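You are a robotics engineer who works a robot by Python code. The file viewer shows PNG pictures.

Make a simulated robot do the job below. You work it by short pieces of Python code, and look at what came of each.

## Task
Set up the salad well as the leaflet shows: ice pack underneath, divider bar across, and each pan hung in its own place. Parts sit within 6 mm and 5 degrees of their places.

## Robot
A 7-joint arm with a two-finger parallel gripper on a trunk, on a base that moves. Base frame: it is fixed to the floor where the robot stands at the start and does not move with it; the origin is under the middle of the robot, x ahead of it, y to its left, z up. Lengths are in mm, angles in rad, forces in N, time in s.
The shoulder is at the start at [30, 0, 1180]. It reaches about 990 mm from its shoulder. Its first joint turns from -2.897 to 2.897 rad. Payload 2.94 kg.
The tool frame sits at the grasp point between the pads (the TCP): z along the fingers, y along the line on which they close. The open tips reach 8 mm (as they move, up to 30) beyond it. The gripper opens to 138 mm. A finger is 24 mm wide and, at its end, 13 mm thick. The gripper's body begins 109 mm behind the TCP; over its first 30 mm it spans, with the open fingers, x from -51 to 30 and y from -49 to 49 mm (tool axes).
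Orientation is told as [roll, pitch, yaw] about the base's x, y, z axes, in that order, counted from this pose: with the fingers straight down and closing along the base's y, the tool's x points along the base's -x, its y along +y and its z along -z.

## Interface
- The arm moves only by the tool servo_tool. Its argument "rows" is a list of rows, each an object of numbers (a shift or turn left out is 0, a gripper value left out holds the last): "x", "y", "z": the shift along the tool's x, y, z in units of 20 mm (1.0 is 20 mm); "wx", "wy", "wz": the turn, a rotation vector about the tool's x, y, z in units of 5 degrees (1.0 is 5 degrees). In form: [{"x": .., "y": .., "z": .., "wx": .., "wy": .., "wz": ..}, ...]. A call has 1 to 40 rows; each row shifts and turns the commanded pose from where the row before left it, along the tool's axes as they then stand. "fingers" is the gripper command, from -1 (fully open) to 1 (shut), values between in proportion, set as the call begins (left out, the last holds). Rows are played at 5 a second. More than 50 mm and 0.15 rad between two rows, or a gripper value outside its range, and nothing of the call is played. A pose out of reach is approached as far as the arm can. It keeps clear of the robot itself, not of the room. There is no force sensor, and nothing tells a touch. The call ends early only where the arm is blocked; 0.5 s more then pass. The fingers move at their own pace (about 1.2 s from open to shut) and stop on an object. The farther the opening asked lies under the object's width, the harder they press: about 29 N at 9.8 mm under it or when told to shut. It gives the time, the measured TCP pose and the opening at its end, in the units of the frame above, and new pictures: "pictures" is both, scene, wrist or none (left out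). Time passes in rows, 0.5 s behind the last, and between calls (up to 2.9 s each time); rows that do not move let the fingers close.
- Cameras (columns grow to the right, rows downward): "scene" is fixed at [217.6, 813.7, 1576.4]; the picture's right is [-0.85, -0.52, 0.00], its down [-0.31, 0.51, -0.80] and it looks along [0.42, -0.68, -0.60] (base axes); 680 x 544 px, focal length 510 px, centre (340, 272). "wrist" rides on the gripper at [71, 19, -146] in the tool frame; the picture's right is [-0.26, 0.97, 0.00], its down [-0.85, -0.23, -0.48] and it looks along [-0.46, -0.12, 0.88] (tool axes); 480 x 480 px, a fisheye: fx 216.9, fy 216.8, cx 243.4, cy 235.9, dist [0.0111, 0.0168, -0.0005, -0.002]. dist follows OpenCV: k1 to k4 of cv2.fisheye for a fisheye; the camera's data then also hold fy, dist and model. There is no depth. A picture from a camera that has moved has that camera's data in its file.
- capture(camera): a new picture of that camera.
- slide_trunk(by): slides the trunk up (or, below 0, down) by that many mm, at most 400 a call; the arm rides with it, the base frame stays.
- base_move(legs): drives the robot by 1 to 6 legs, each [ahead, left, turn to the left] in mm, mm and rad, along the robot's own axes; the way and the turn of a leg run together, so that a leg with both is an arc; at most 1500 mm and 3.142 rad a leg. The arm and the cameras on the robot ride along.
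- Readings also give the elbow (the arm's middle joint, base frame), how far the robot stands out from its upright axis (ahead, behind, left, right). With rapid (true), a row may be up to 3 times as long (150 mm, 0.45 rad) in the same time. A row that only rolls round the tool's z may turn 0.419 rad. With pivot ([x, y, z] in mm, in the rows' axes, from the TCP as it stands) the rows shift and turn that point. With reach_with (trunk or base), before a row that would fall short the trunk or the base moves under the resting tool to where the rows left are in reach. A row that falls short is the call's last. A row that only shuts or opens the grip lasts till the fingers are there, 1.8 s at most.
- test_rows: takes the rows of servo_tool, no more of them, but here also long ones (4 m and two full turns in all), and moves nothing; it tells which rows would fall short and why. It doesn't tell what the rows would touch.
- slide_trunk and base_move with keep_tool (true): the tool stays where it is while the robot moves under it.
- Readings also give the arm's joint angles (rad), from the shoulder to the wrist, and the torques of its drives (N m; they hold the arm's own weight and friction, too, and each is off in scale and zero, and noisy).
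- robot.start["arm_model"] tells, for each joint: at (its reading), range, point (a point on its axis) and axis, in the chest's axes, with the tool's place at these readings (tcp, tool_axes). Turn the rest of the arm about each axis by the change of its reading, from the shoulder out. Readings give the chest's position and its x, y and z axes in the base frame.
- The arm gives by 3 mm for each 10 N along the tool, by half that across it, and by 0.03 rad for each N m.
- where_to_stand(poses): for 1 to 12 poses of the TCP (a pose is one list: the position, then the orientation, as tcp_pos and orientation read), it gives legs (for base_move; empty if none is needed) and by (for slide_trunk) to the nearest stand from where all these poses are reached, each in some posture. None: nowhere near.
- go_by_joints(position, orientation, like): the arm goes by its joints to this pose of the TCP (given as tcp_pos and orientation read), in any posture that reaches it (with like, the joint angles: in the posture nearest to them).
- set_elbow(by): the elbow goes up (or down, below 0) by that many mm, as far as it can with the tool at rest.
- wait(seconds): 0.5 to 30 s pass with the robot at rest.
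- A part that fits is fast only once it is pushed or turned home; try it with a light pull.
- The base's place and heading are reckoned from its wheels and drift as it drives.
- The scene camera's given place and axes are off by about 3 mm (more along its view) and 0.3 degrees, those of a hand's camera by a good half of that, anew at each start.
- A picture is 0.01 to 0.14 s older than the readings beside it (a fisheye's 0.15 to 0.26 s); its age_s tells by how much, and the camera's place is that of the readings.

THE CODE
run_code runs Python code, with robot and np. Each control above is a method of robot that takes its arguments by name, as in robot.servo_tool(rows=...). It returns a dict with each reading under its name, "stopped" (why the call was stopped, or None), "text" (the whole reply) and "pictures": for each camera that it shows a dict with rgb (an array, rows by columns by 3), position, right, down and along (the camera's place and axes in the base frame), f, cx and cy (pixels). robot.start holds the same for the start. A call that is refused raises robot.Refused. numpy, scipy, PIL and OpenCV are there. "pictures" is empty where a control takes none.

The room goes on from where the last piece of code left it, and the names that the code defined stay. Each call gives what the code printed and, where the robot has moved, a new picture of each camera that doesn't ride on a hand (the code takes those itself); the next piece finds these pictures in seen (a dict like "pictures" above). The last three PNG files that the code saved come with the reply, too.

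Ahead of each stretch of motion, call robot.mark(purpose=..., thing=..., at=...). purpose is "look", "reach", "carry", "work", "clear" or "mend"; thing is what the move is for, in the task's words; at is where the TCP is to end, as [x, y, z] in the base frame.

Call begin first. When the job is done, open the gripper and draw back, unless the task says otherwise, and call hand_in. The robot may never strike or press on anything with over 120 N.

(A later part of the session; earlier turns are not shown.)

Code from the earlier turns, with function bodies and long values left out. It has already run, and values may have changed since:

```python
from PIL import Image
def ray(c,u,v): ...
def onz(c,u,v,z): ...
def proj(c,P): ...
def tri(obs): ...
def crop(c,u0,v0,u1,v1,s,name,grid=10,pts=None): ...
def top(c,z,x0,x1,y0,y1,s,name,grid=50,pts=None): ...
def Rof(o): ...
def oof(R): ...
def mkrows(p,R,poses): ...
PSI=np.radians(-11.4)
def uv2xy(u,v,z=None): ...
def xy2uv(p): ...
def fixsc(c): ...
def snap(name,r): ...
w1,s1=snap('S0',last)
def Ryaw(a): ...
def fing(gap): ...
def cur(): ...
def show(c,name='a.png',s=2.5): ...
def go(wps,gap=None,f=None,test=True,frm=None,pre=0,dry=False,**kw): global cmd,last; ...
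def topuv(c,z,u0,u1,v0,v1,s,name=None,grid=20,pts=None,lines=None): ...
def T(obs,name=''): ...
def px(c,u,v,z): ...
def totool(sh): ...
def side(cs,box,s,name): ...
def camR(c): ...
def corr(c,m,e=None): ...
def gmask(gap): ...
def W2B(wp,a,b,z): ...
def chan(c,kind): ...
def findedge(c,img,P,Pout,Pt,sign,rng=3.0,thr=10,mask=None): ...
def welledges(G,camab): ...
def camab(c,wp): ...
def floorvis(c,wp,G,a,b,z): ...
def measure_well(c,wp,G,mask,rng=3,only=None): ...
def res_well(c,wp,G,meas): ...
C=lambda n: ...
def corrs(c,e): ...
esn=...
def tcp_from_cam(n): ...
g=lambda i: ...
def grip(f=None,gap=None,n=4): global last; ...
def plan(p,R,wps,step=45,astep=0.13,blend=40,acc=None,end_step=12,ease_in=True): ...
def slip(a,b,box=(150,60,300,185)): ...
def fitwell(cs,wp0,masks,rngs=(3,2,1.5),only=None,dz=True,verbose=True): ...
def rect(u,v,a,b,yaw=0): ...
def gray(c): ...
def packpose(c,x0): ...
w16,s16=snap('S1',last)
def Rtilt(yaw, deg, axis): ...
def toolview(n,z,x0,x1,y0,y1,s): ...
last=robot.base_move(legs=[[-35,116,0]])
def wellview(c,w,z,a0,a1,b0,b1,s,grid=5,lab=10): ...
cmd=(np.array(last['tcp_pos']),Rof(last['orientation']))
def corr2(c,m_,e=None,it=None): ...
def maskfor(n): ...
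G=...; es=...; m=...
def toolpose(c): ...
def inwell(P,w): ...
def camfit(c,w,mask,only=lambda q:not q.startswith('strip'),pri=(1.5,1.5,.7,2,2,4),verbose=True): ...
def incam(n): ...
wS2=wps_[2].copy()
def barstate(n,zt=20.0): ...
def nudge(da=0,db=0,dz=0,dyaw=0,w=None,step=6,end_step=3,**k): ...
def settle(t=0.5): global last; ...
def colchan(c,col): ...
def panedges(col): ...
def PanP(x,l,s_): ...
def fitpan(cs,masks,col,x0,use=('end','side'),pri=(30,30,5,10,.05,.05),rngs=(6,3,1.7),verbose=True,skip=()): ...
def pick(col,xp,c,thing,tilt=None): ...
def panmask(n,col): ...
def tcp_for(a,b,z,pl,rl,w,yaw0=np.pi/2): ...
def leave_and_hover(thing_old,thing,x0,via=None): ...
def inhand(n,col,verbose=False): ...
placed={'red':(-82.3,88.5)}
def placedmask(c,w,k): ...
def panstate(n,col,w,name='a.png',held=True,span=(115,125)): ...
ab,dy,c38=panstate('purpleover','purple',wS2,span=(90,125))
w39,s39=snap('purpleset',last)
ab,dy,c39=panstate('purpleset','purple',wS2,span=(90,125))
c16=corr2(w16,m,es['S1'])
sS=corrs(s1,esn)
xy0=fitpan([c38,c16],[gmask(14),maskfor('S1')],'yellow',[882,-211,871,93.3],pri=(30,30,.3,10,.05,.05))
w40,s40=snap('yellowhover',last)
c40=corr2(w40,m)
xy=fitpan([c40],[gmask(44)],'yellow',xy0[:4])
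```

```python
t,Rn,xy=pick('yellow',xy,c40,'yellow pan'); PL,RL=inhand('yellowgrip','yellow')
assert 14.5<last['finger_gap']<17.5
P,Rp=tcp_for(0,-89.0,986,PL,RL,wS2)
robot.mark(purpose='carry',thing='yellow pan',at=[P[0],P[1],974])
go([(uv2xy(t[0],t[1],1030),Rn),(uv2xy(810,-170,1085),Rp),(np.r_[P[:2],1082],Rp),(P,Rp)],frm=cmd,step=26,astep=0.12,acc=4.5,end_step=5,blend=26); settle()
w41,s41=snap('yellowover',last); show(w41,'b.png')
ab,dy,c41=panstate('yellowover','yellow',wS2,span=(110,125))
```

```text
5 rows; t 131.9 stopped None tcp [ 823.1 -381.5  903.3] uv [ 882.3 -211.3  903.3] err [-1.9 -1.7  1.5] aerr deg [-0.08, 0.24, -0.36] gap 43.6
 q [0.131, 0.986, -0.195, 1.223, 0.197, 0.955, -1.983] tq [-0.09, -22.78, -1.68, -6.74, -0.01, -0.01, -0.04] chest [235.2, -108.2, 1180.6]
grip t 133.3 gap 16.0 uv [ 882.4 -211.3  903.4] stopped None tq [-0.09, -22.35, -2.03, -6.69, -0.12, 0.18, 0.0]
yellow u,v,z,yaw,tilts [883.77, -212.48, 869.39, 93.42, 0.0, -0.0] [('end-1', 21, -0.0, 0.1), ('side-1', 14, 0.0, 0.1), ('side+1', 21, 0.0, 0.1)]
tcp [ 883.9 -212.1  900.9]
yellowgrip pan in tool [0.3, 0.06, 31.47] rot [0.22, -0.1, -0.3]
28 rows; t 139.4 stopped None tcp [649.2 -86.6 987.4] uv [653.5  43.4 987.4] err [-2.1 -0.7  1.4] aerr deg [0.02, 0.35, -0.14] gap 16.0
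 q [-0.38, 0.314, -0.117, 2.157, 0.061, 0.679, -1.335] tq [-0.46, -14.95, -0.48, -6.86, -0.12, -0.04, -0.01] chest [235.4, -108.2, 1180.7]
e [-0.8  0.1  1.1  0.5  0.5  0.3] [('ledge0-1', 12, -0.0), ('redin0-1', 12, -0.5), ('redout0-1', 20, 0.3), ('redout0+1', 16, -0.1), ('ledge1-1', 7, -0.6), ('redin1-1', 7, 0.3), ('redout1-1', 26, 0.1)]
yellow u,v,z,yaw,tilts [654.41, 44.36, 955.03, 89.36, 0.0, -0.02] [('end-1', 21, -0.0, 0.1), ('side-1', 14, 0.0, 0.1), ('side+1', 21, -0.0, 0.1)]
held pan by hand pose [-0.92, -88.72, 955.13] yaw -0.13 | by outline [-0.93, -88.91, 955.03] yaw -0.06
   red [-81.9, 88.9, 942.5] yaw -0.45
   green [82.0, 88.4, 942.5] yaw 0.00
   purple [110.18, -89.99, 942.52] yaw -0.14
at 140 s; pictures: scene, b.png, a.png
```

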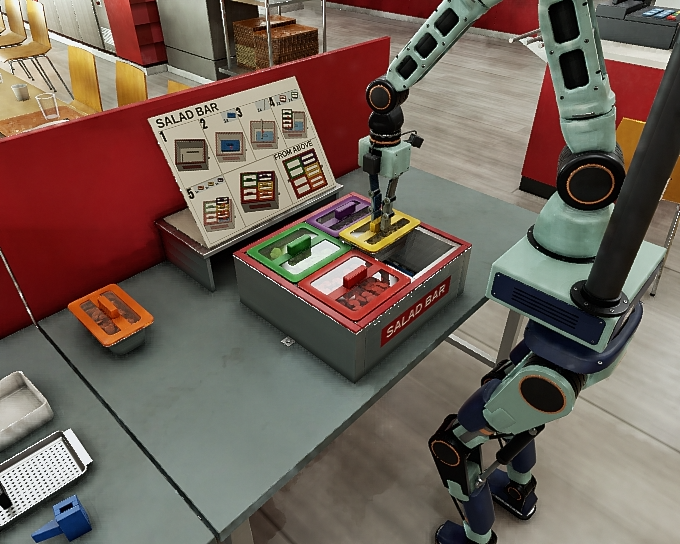

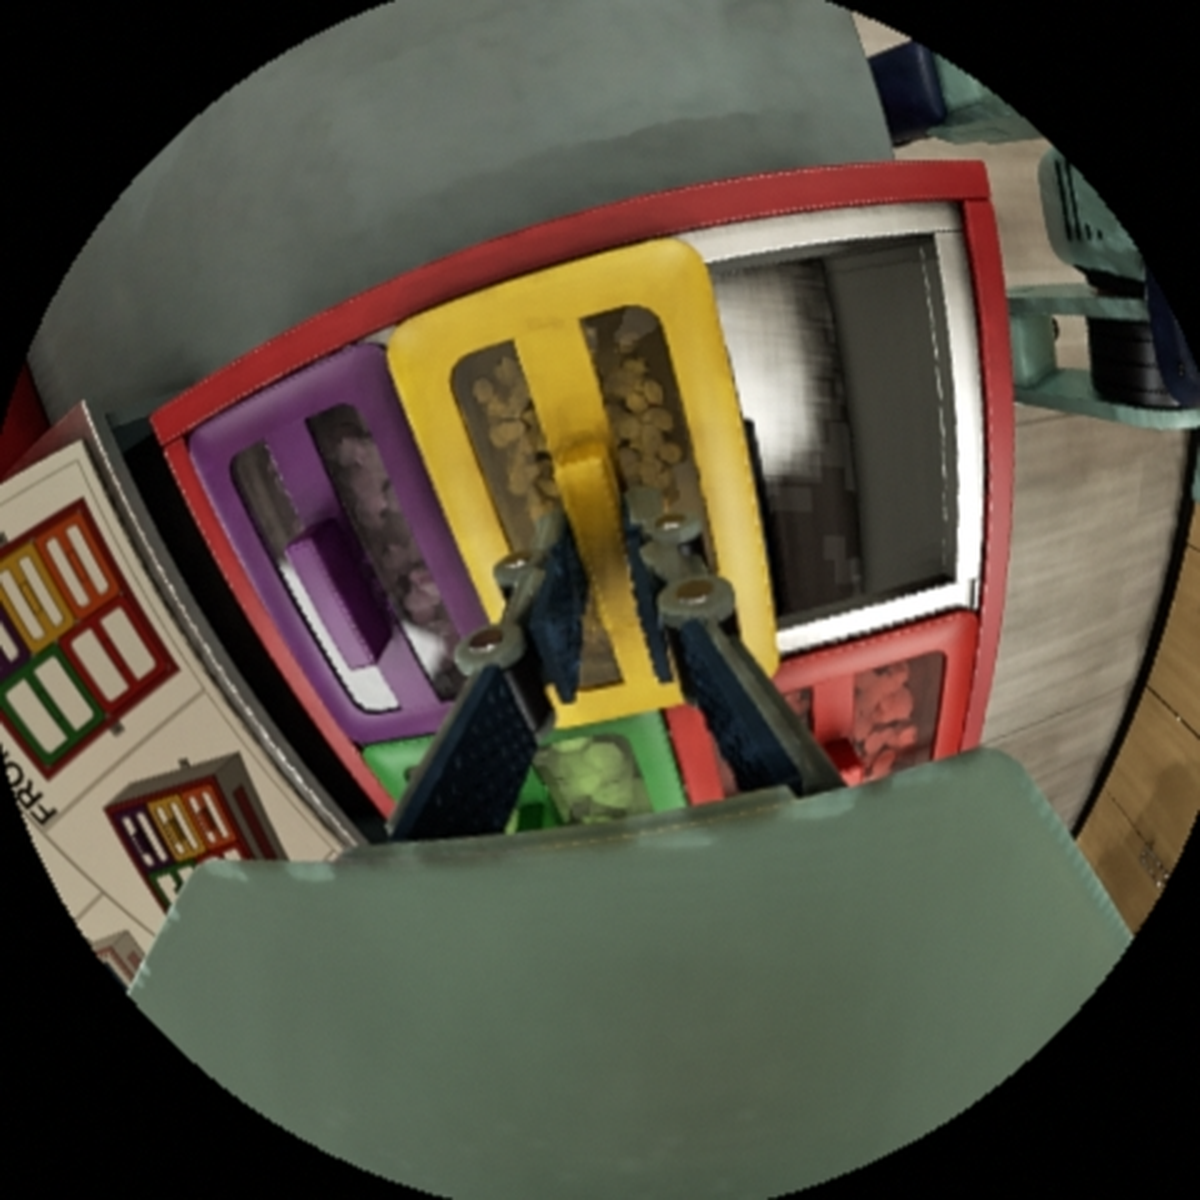

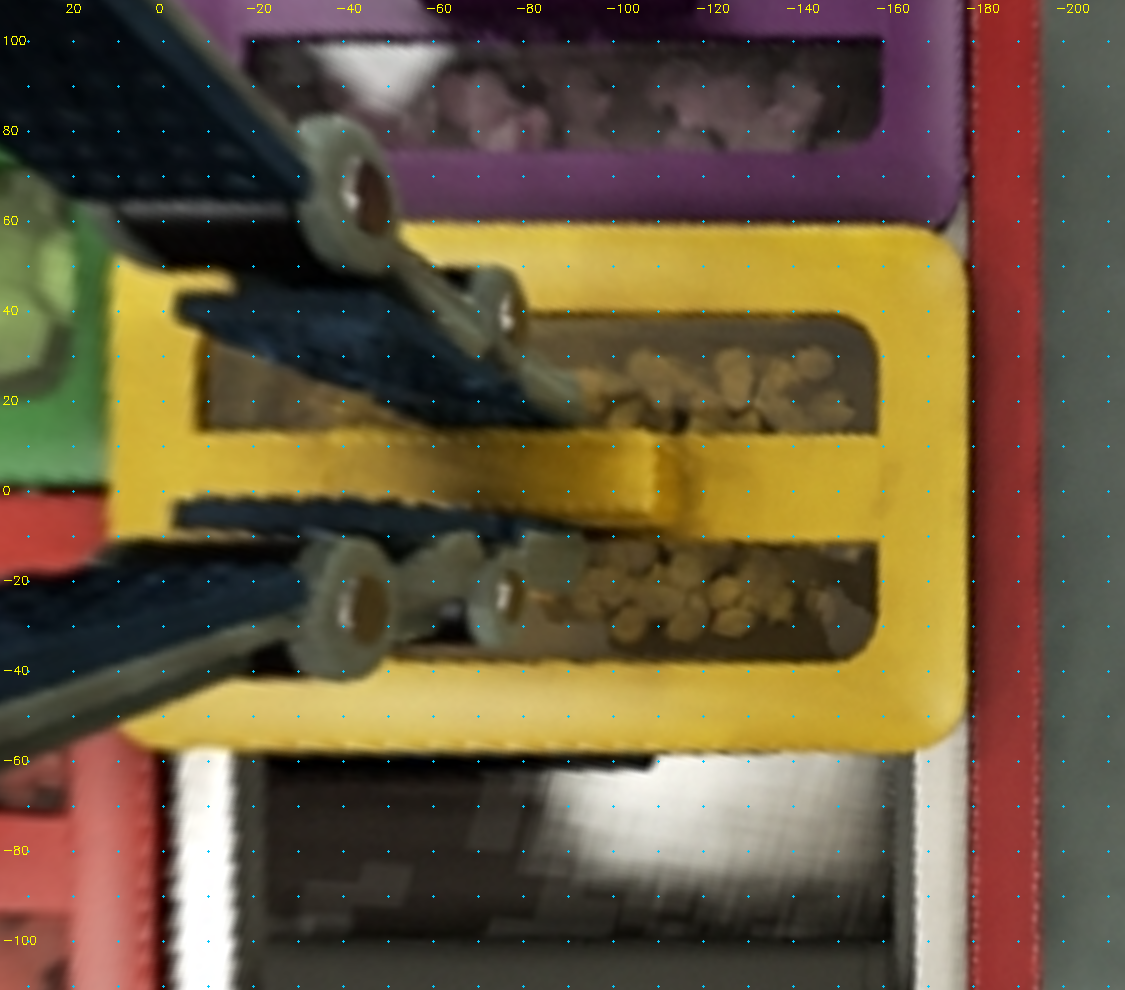

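```python
nudge(0.6-ab[0],-89.3+88.8,940.5-ab[2],0.0,step=4,end_step=2.5); settle()
w42,s42=snap('yellowset',last); ab,dy,c42=panstate('yellowset','yellow',wS2,span=(110,125)); print(last['joint torques'])
crop(s42,290,180,460,300,7,'b.png')
xo=fitpan([sS],[None],'orange',[930,578,871,-1],pri=(30,30,.3,10,.05,.05),rngs=(8,4,2))
_=topuv(sS,871,780,1120,380,760,2.5,'c.png')
```

```text
5 rows; t 141.2 stopped None tcp [652.6 -87.5 974.3] uv [657.   43.2 974.3] err [-0.1 -0.8  2.9] aerr deg [0.02, 0.35, -0.03] gap 16.0
 q [-0.403, 0.351, -0.15, 2.157, 0.089, 0.646, -1.367] tq [0.24, -12.67, -0.36, -6.11, 0.14, -0.16, -0.07] chest [235.7, -107.9, 1180.3]
e [ 0.5  0.3 -0.1 -0.   0.4  0.1] [('ledge0-1', 12, -0.1), ('redin0-1', 12, -0.5), ('redout0-1', 19, 0.3), ('redout0+1', 16, -0.1), ('ledge1-1', 8, -0.6), ('redin1-1', 8, 0.2), ('redout1-1', 26, 0.1)]
yellow u,v,z,yaw,tilts [657.44, 43.07, 942.31, 89.31, -0.0, -0.01] [('end-1', 21, -0.0, 0.1), ('side-1', 14, -0.0, 0.1), ('side+1', 21, -0.0, 0.1)]
held pan by hand pose [2.14, -90.12, 942.25] yaw -0.10 | by outline [2.11, -90.18, 942.31] yaw -0.12
   red [-81.41, 88.53, 942.5] yaw -1.16
   green [82.0, 88.4, 942.5] yaw 0.00
   purple [110.19, -90.19, 942.52] yaw -0.17
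[-0.35, -13.16, -0.95, -5.68, -0.09, -0.05, 0.1]
orange u,v,z,yaw,tilts [937.58, 576.36, 871.08, -0.79, -0.0, -0.05] [('end-1', 21, -0.6, 0.3), ('side-1', 25, -0.1, 0.1), ('end+1', 21, -0.7, 0.1), ('side+1', 25, -0.1, 0.1)]
at 142 s; pictures: scene, a.png, b.png, c.png
```

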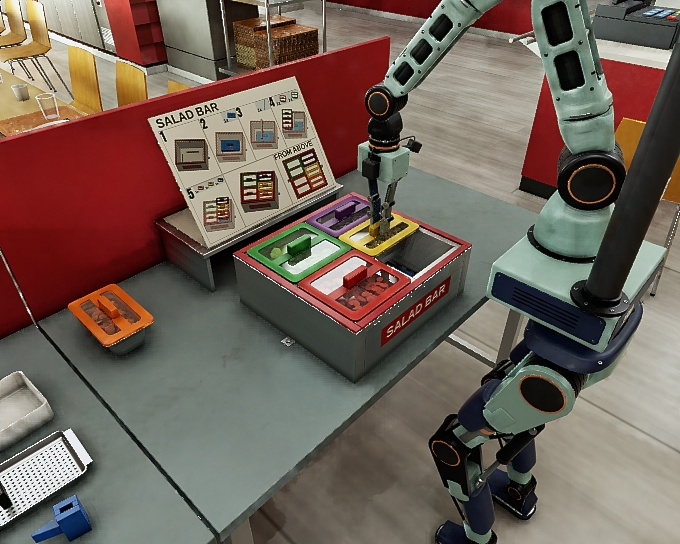

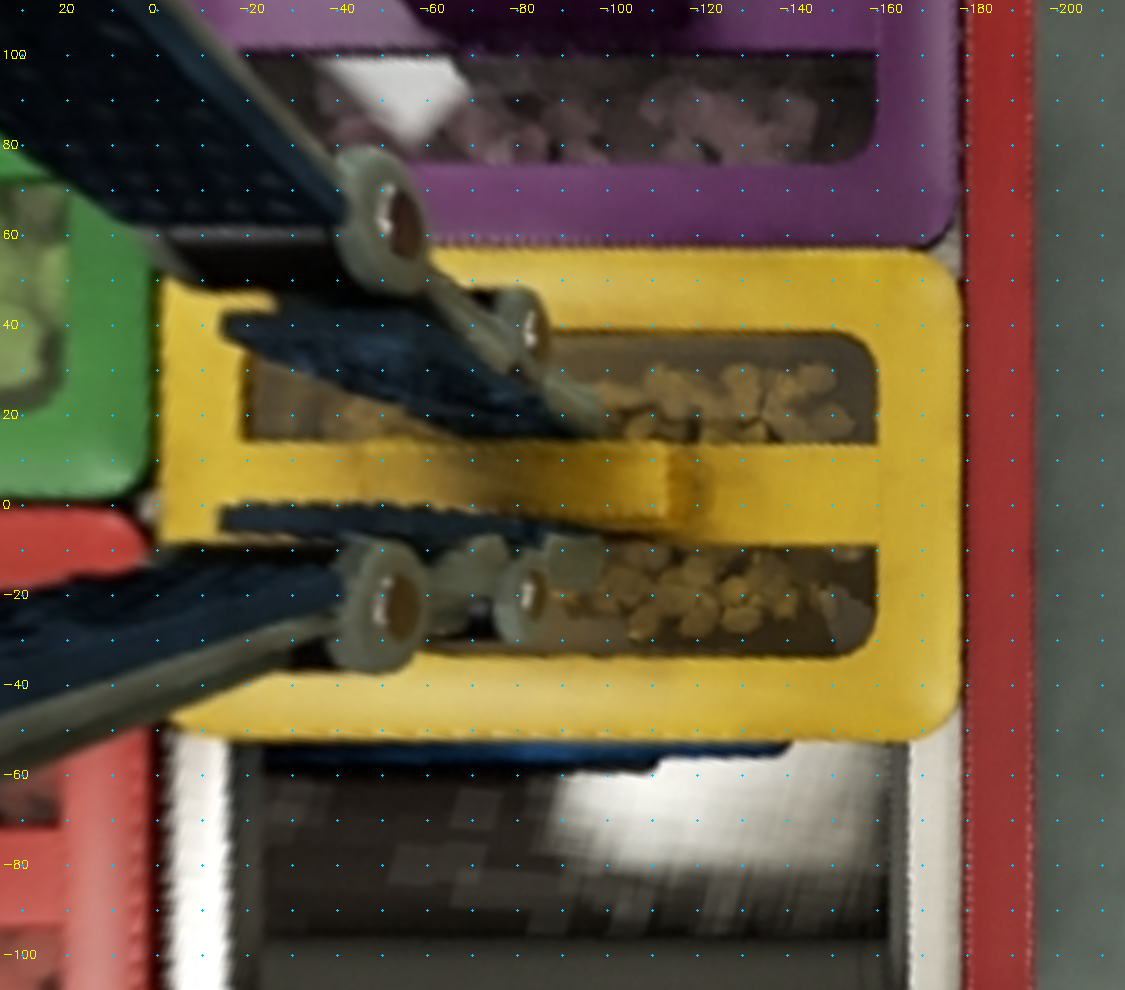

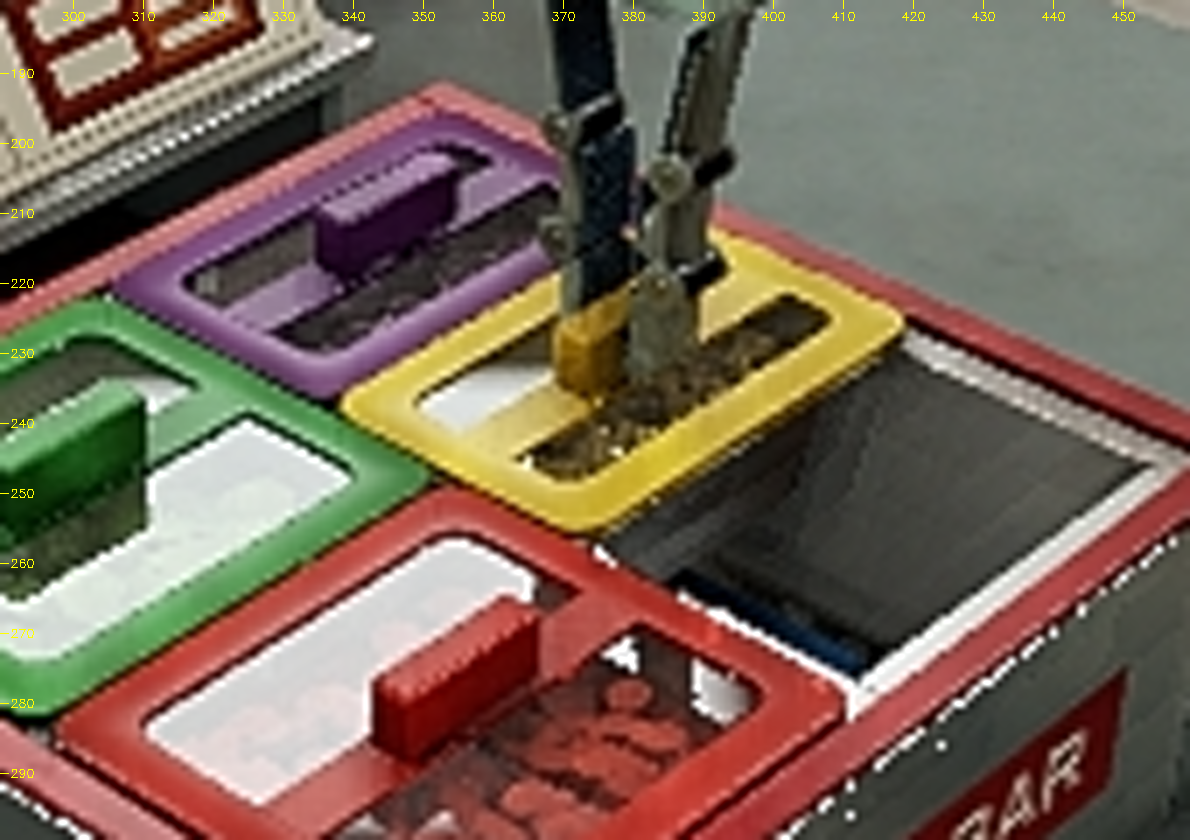

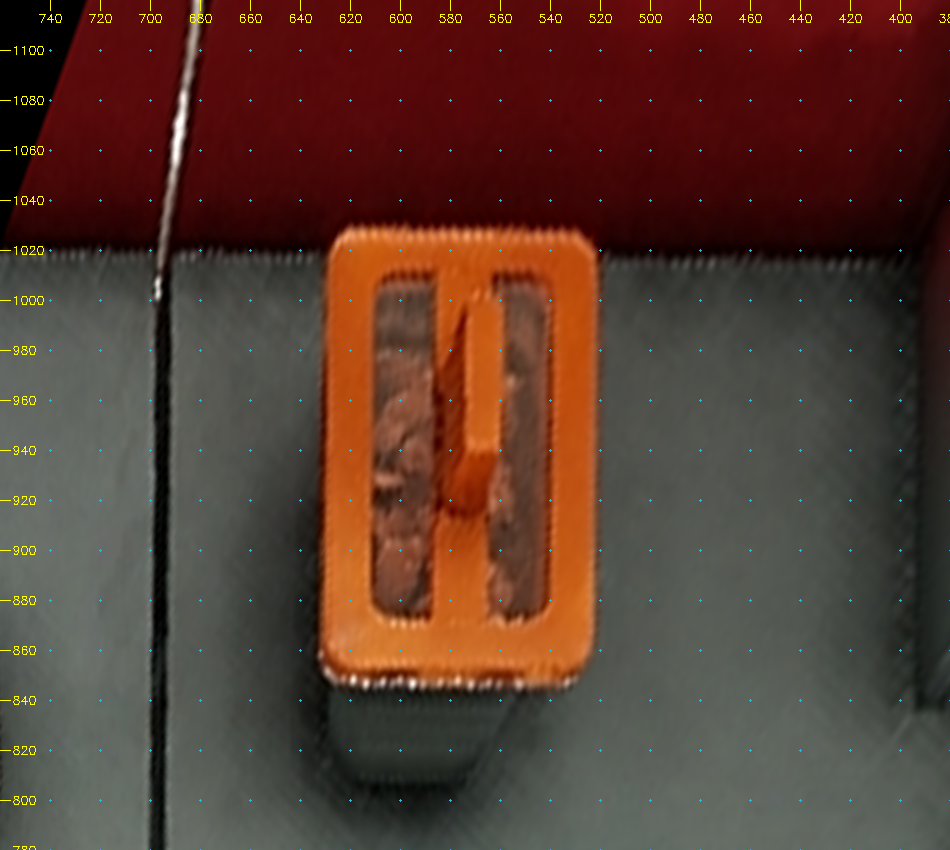

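```python
placed['yellow']=(2.1,-90.2)
here=xy2uv(cmd[0])
robot.mark(purpose='clear',thing='yellow pan',at=uv2xy(here[0],here[1],1035).tolist())
grip(gap=44,n=2)
go([(uv2xy(here[0],here[1],1035),cmd[1])],frm=cmd,step=30,acc=12,end_step=12)
robot.mark(purpose='reach',thing='orange pan',at=uv2xy(938,576,903).tolist())
last=robot.base_move(legs=[[21,390,0]])
print(last['stopped'],last['time_s'],'base uv',xy2uv(np.array(last['chest position'])),xy2uv(np.array(last['tcp_pos'])))
w43,s43=snap('S3',last)
cmd=cur()
Rn=Ryaw(PSI+np.radians(-0.8))
go([(uv2xy(925,570,1010),Rn),(uv2xy(937,576,940),Rn)],frm=cmd,step=40,acc=12,end_step=8,blend=40); settle()
w44,s44=snap('orangehover',last); c44=corr2(w44,m); show(w44); show(w43,'b.png',2)
xo=fitpan([c44],[gmask(44)],'orange',[937,576,871,-0.8],rngs=(9,5,3,1.7)); print(xy2uv(toolpose(c44)[0]))
```

```text
grip t 142.7 gap 43.7 uv [656.8  42.4 972.8] stopped None tq [-0.15, -13.17, -0.78, -5.51, -0.01, 0.08, -0.04]
4 rows; t 144.1 stopped None tcp [ 651.6  -87.9 1036.4] uv [ 656.1   42.6 1036.4] err [-1.1 -1.2  1.4] aerr deg [0.14, 0.09, -0.14] gap 43.7
 q [-0.41, 0.218, -0.154, 2.112, 0.049, 0.815, -1.33] tq [0.11, -11.4, -0.54, -6.73, 0.01, 0.14, -0.07] chest [235.8, -107.9, 1180.2]
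None 148.1 base uv [ 273.2  332.4 1179. ] [ 677.1  435.5 1036.3]
18 rows; t 152.2 stopped None tcp [1031.4  378.2  939.5] uv [936.3 574.6 939.5] err [-1.  -1.2 -0.5] aerr deg [0.15, 0.14, -0.12] gap 43.7
 q [-0.503, 1.148, -0.347, 0.806, 0.335, 1.234, 0.25] tq [-0.27, -24.34, -2.46, -7.2, 0.02, 0.01, -0.07] chest [333.6, 272.2, 1179.0]
orange u,v,z,yaw,tilts [940.8, 568.73, 871.07, -0.47, -0.0, 0.0] [('end-1', 21, 0.0, 0.1), ('side-1', 13, -0.0, 0.1), ('end+1', 19, 0.0, 0.1), ('side+1', 12, -0.0, 0.0)]
[936.5 573.9 940. ]
at 153 s; pictures: scene, a.png, b.png
```

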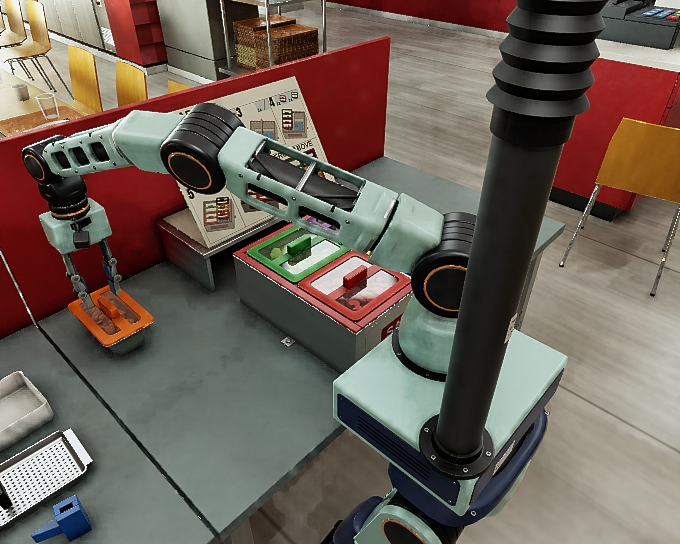

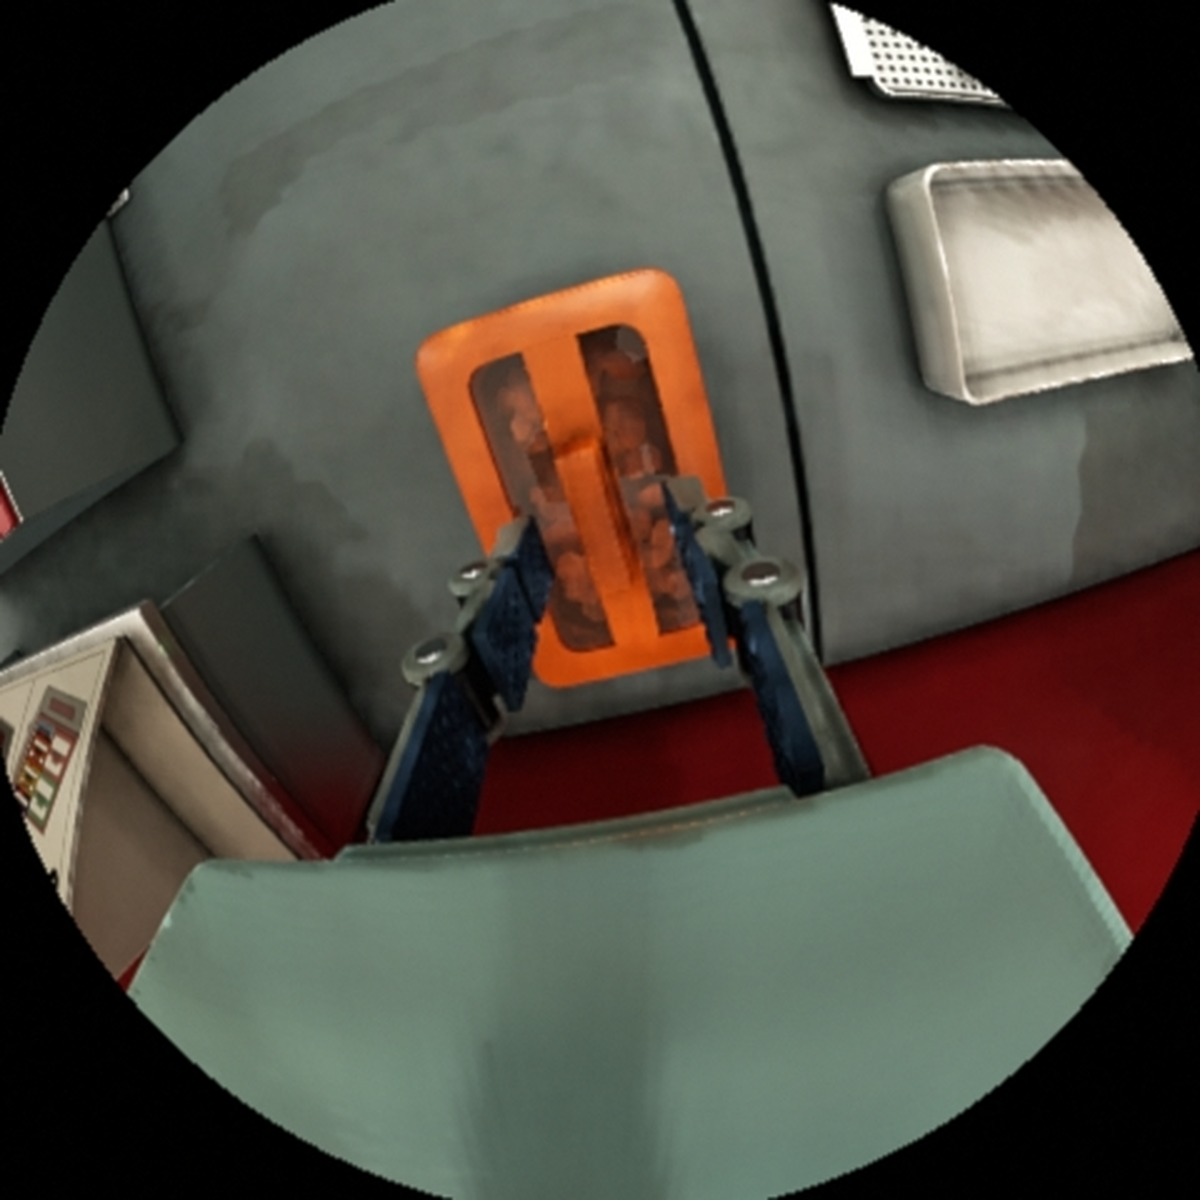

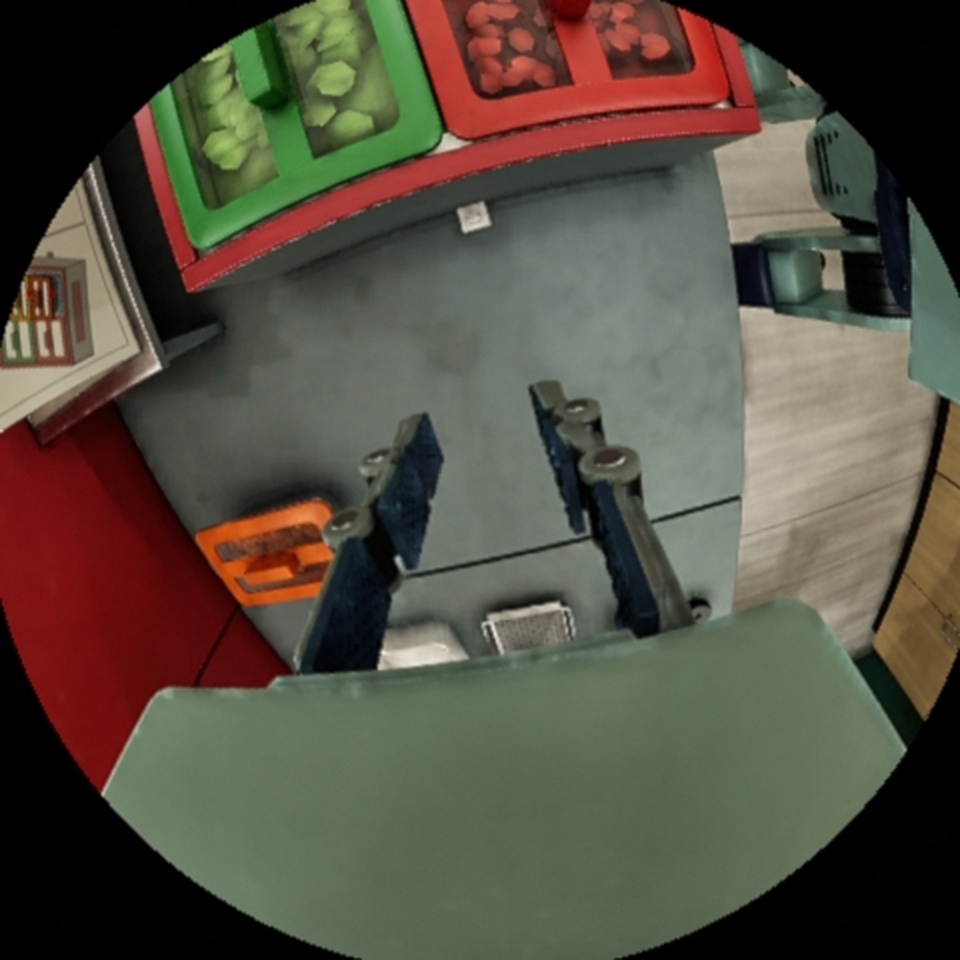

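```python
c43=corr2(w43,m)
x=fitwell([c43],[658,127,-8],[gmask(44)],only=lambda n:n.startswith('redout'),rngs=(9,5,3,1.7),dz=False)
print(fitpan([c43],[gmask(44)],'orange',[940.8,568.7,871,-0.5],pri=(30,30,.3,10,.05,.05),rngs=(5,3,1.7)))
Image.fromarray(wellview(c43,x,940,-200,200,60,230,3,grid=10,lab=20)).save('a.png')
print('well corner from hover',xy2uv(onz(c44,72.5,176.5,800)),'model',xy2uv(W2B(x,np.array(G['A1']),np.array(G['B1']),np.array(800.))))
```

```text
[('redout0+1', 7, -0.0), ('redout1+1', 26, -0.0)]
well [656.1 127.3  -9.5  -0. ]
orange u,v,z,yaw,tilts [940.02, 567.94, 871.02, -0.28, 0.0, -0.0] [('side-1', 24, -0.1, 0.2), ('end+1', 21, -0.1, 0.2), ('side+1', 10, -0.2, 0.1)]
[940.  567.9 871.   -0.3   0.   -0. ]
well corner from hover [836.8 314.1 800. ] model [838.3 320.5 800. ]
at 153 s; pictures: a.png
```

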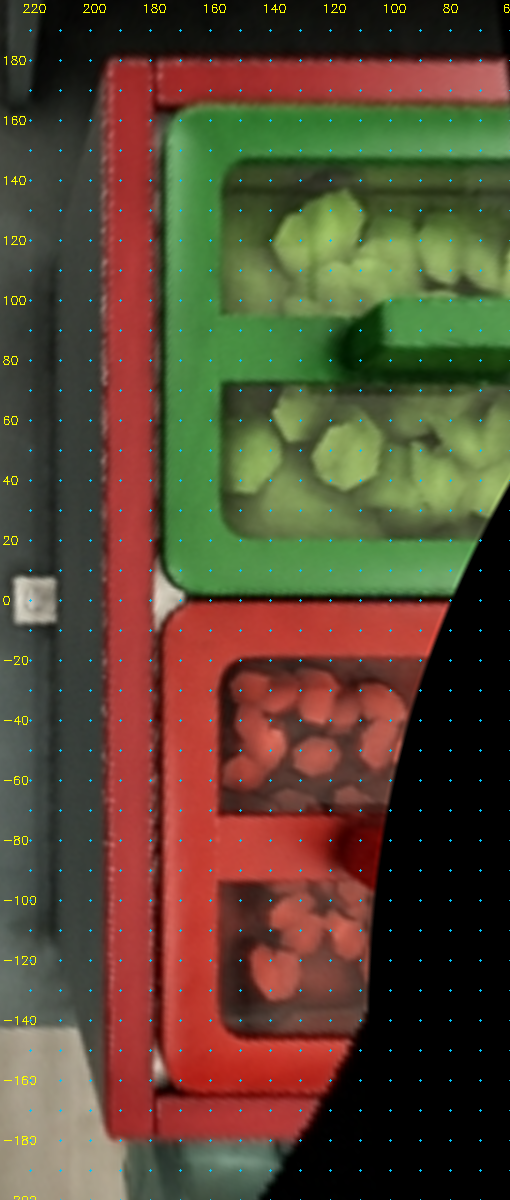

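```python
wS3=np.array([656.5,127.7,-9.5]); YW=PSI+wS3[2]*1e-3
xo[2]=870.4
t,Rn,xo=pick('orange',xo,c44,'orange pan'); PL,RL=inhand('orangegrip','orange')
assert 14.5<last['finger_gap']<17.5
P,Rp=tcp_for(-108.8,-89.3,1008,PL,RL,wS3)
robot.mark(purpose='carry',thing='orange pan',at=[P[0],P[1],974])
r=go([(uv2xy(t[0],t[1],985),Rn),(uv2xy(815,480,1086),Ryaw(PSI+np.radians(20))),(np.r_[P[:2],1084],Rp),(P,Rp)],frm=cmd,step=26,astep=0.12,acc=4.5,end_step=6,blend=26); assert r; settle()
w45,s45=snap('orangeover',last); show(w45,'b.png')
ab,dy,c45=panstate('orangeover','orange',wS3,span=(100,125))
```

```text
5 rows; t 154.0 stopped None tcp [1035.7  373.7  901.9] uv [941.4 571.  901.9] err [ 0.1  0.2 -0.3] aerr deg [0.01, 0.35, 0.18] gap 43.7
 q [-0.485, 1.215, -0.333, 0.778, 0.337, 1.192, 0.236] tq [0.0, -24.05, -2.34, -7.77, 0.01, 0.15, -0.01] chest [333.5, 272.2, 1179.0]
grip t 155.6 gap 16.1 uv [941.4 571.  901.8] stopped None tq [-0.67, -24.98, -2.55, -7.24, 0.09, -0.46, 0.0]
orange u,v,z,yaw,tilts [940.81, 570.79, 870.64, -0.21, 0.0, 0.0] [('end-1', 21, -0.0, 0.1), ('side-1', 14, -0.0, 0.0), ('side+1', 21, 0.0, 0.1)]
tcp [941.6 570.7 902.1]
orangegrip pan in tool [0.69, 0.09, 31.45] rot [-0.05, -0.22, -0.04]
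38 rows; t 163.7 stopped None tcp [ 544.6  -70.1 1008.9] uv [ 547.7   38.9 1008.9] err [ 0.5 -1.3  0.9] aerr deg [-0.08, 0.19, -0.15] gap 16.1
 q [0.311, 0.307, -0.623, 2.162, 0.257, 0.744, -2.665] tq [-0.4, -13.06, -2.45, -7.17, -0.12, 0.02, 0.0] chest [333.8, 272.1, 1179.5]
e [ 0.4 -1.1  0.6 -0.3 -1.3 -0.7] [('redout0-1', 13, 0.0), ('redout0+1', 19, 0.1), ('redout1-1', 26, 0.0)]
orange u,v,z,yaw,tilts [549.88, 37.74, 976.62, 89.33, -0.0, -0.01] [('end-1', 21, 0.0, 0.1), ('side-1', 5, -0.6, 0.7), ('side+1', 21, -0.0, 0.1)]
held pan by hand pose [-105.73, -90.93, 976.27] yaw -0.13 | by outline [-105.76, -90.96, 976.62] yaw -0.12
   red [-82.3, 88.5, 942.5] yaw 0.00
   green [80.89, 87.0, 942.5] yaw 0.24
   purple [109.04, -90.23, 942.47] yaw 0.04
   yellow [1.1, -90.42, 942.43] yaw 0.15
at 164 s; pictures: scene, b.png, a.png
```

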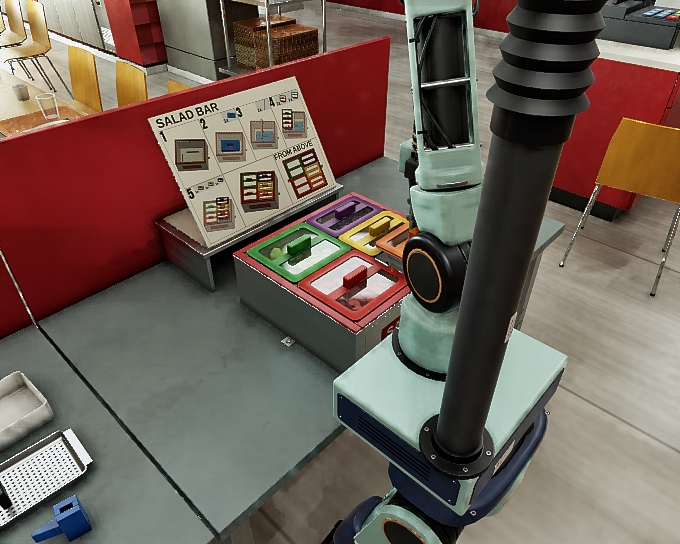

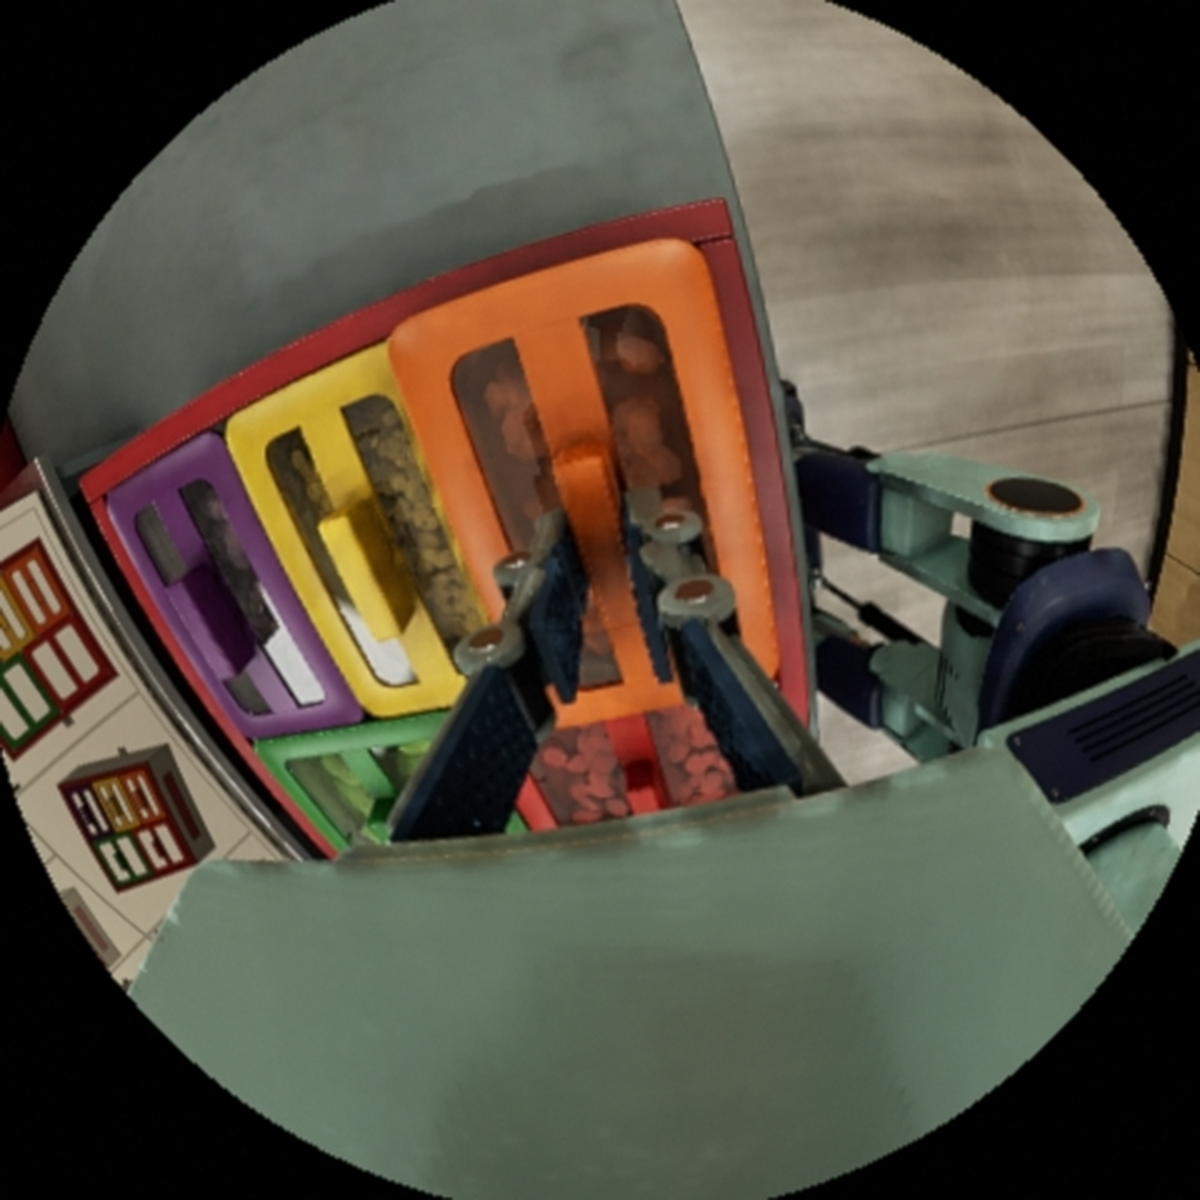

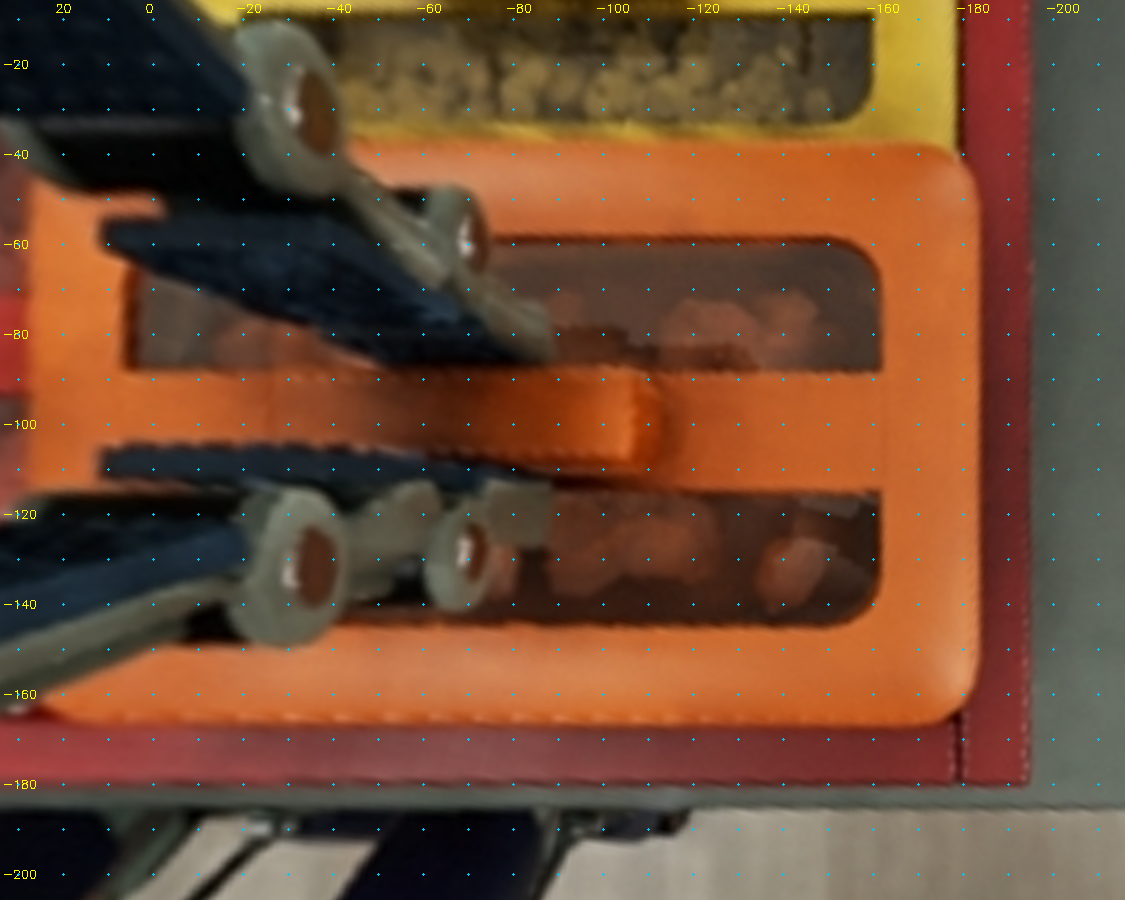

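```python
nudge(-109.3-ab[0],-89.5-ab[1],954-ab[2],0.1,step=7,end_step=3); settle()
w46,s46=snap('orangeover2',last)
ab,dy,c46=panstate('orangeover2','orange',wS3,span=(100,125))
```

```text
4 rows; t 165.3 stopped None tcp [542.3 -66.  985.3] uv [544.6  42.5 985.3] err [ 1.4  0.6 -0.4] aerr deg [-0.1, 0.08, -0.25] gap 16.1
 q [0.344, 0.347, -0.592, 2.192, 0.3, 0.677, -2.709] tq [-0.49, -12.88, -2.42, -6.68, -0.11, 0.0, -0.01] chest [333.7, 272.0, 1179.5]
e [ 1.6 -0.8 -0.  -0.6 -0.4 -0.9] [('redout0-1', 13, -0.1), ('redout0+1', 18, -0.0), ('redout1-1', 26, 0.0)]
orange u,v,z,yaw,tilts [546.37, 39.98, 954.12, 89.32, 0.0, -0.03] [('end-1', 21, -0.0, 0.1), ('side-1', 14, -0.1, 0.3), ('side+1', 21, -0.0, 0.1)]
held pan by hand pose [-109.11, -88.74, 954.13] yaw -0.11 | by outline [-109.3, -88.76, 954.12] yaw -0.14
   red [-82.3, 88.5, 942.5] yaw 0.00
   green [82.6, 87.64, 942.5] yaw -0.56
   purple [109.69, -90.18, 942.44] yaw -0.17
   yellow [1.83, -90.36, 942.41] yaw -0.03
at 166 s; pictures: scene, a.png
```

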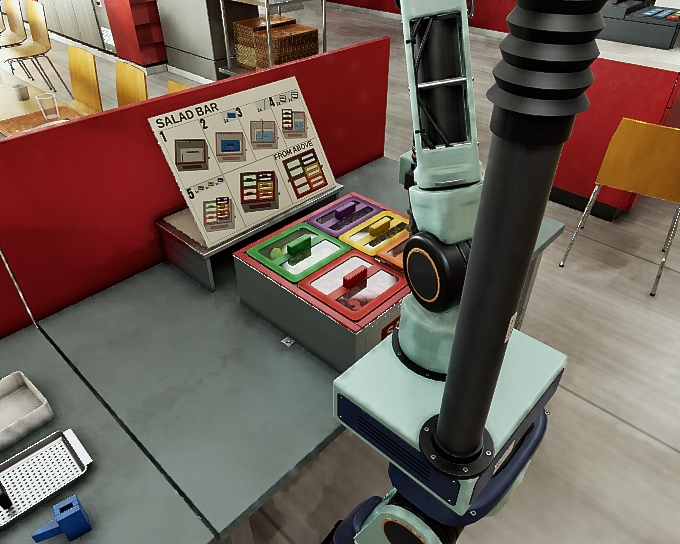

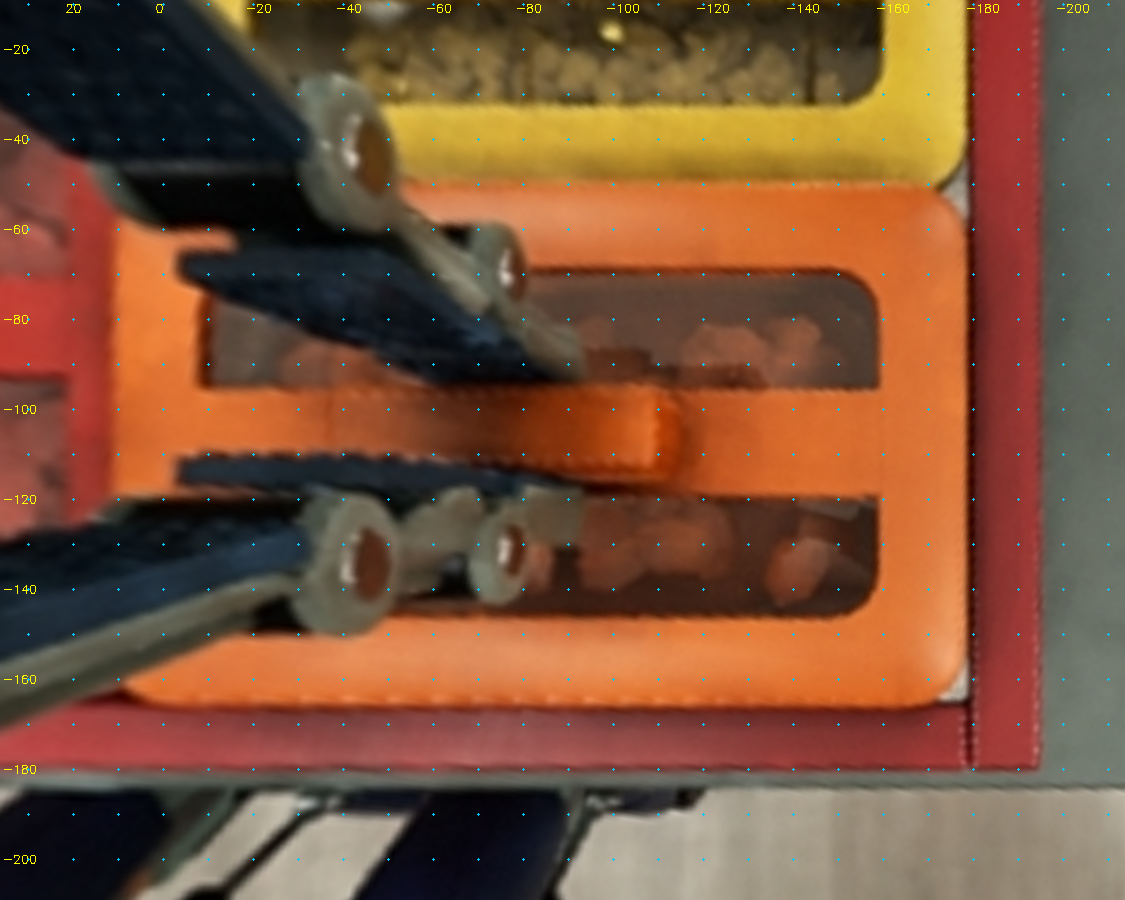

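```python
nudge(0.1,-0.6,940.5-ab[2],0.05,step=4,end_step=2.5); settle()
w47,s47=snap('orangeset',last)
ab,dy,c47=panstate('orangeset','orange',wS3,span=(100,125)); print(last['joint torques'])
```

```text
4 rows; t 167.1 stopped None tcp [541.9 -67.4 974.6] uv [544.5  41.  974.6] err [ 1.  -0.2  2.5] aerr deg [-0.24, -0.01, -0.18] gap 16.1
 q [0.37, 0.375, -0.569, 2.197, 0.33, 0.648, -2.738] tq [-0.57, -10.48, -1.87, -5.22, -0.3, 0.15, -0.2] chest [332.5, 272.6, 1181.3]
e [ 0.2 -1.1  0.2 -0.2 -0.4 -1.5] [('redout0-1', 12, 0.0), ('redout0+1', 16, 0.0), ('redout1-1', 26, 0.0)]
orange u,v,z,yaw,tilts [546.5, 39.29, 941.79, 89.37, 0.0, 0.01] [('end-1', 21, 0.0, 0.1), ('side-1', 14, -0.0, 0.1), ('side+1', 20, 0.0, 0.2)]
held pan by hand pose [-109.38, -89.7, 941.64] yaw 0.03 | by outline [-109.16, -89.46, 941.79] yaw -0.08
   red [-82.3, 88.5, 942.5] yaw 0.00
   green [81.88, 87.49, 942.5] yaw -0.77
   purple [109.52, -90.29, 942.39] yaw -0.24
   yellow [1.28, -90.47, 942.35] yaw -0.05
[-0.38, -10.94, -1.74, -4.51, -0.21, -0.34, -0.22]
at 168 s; pictures: scene, a.png
```

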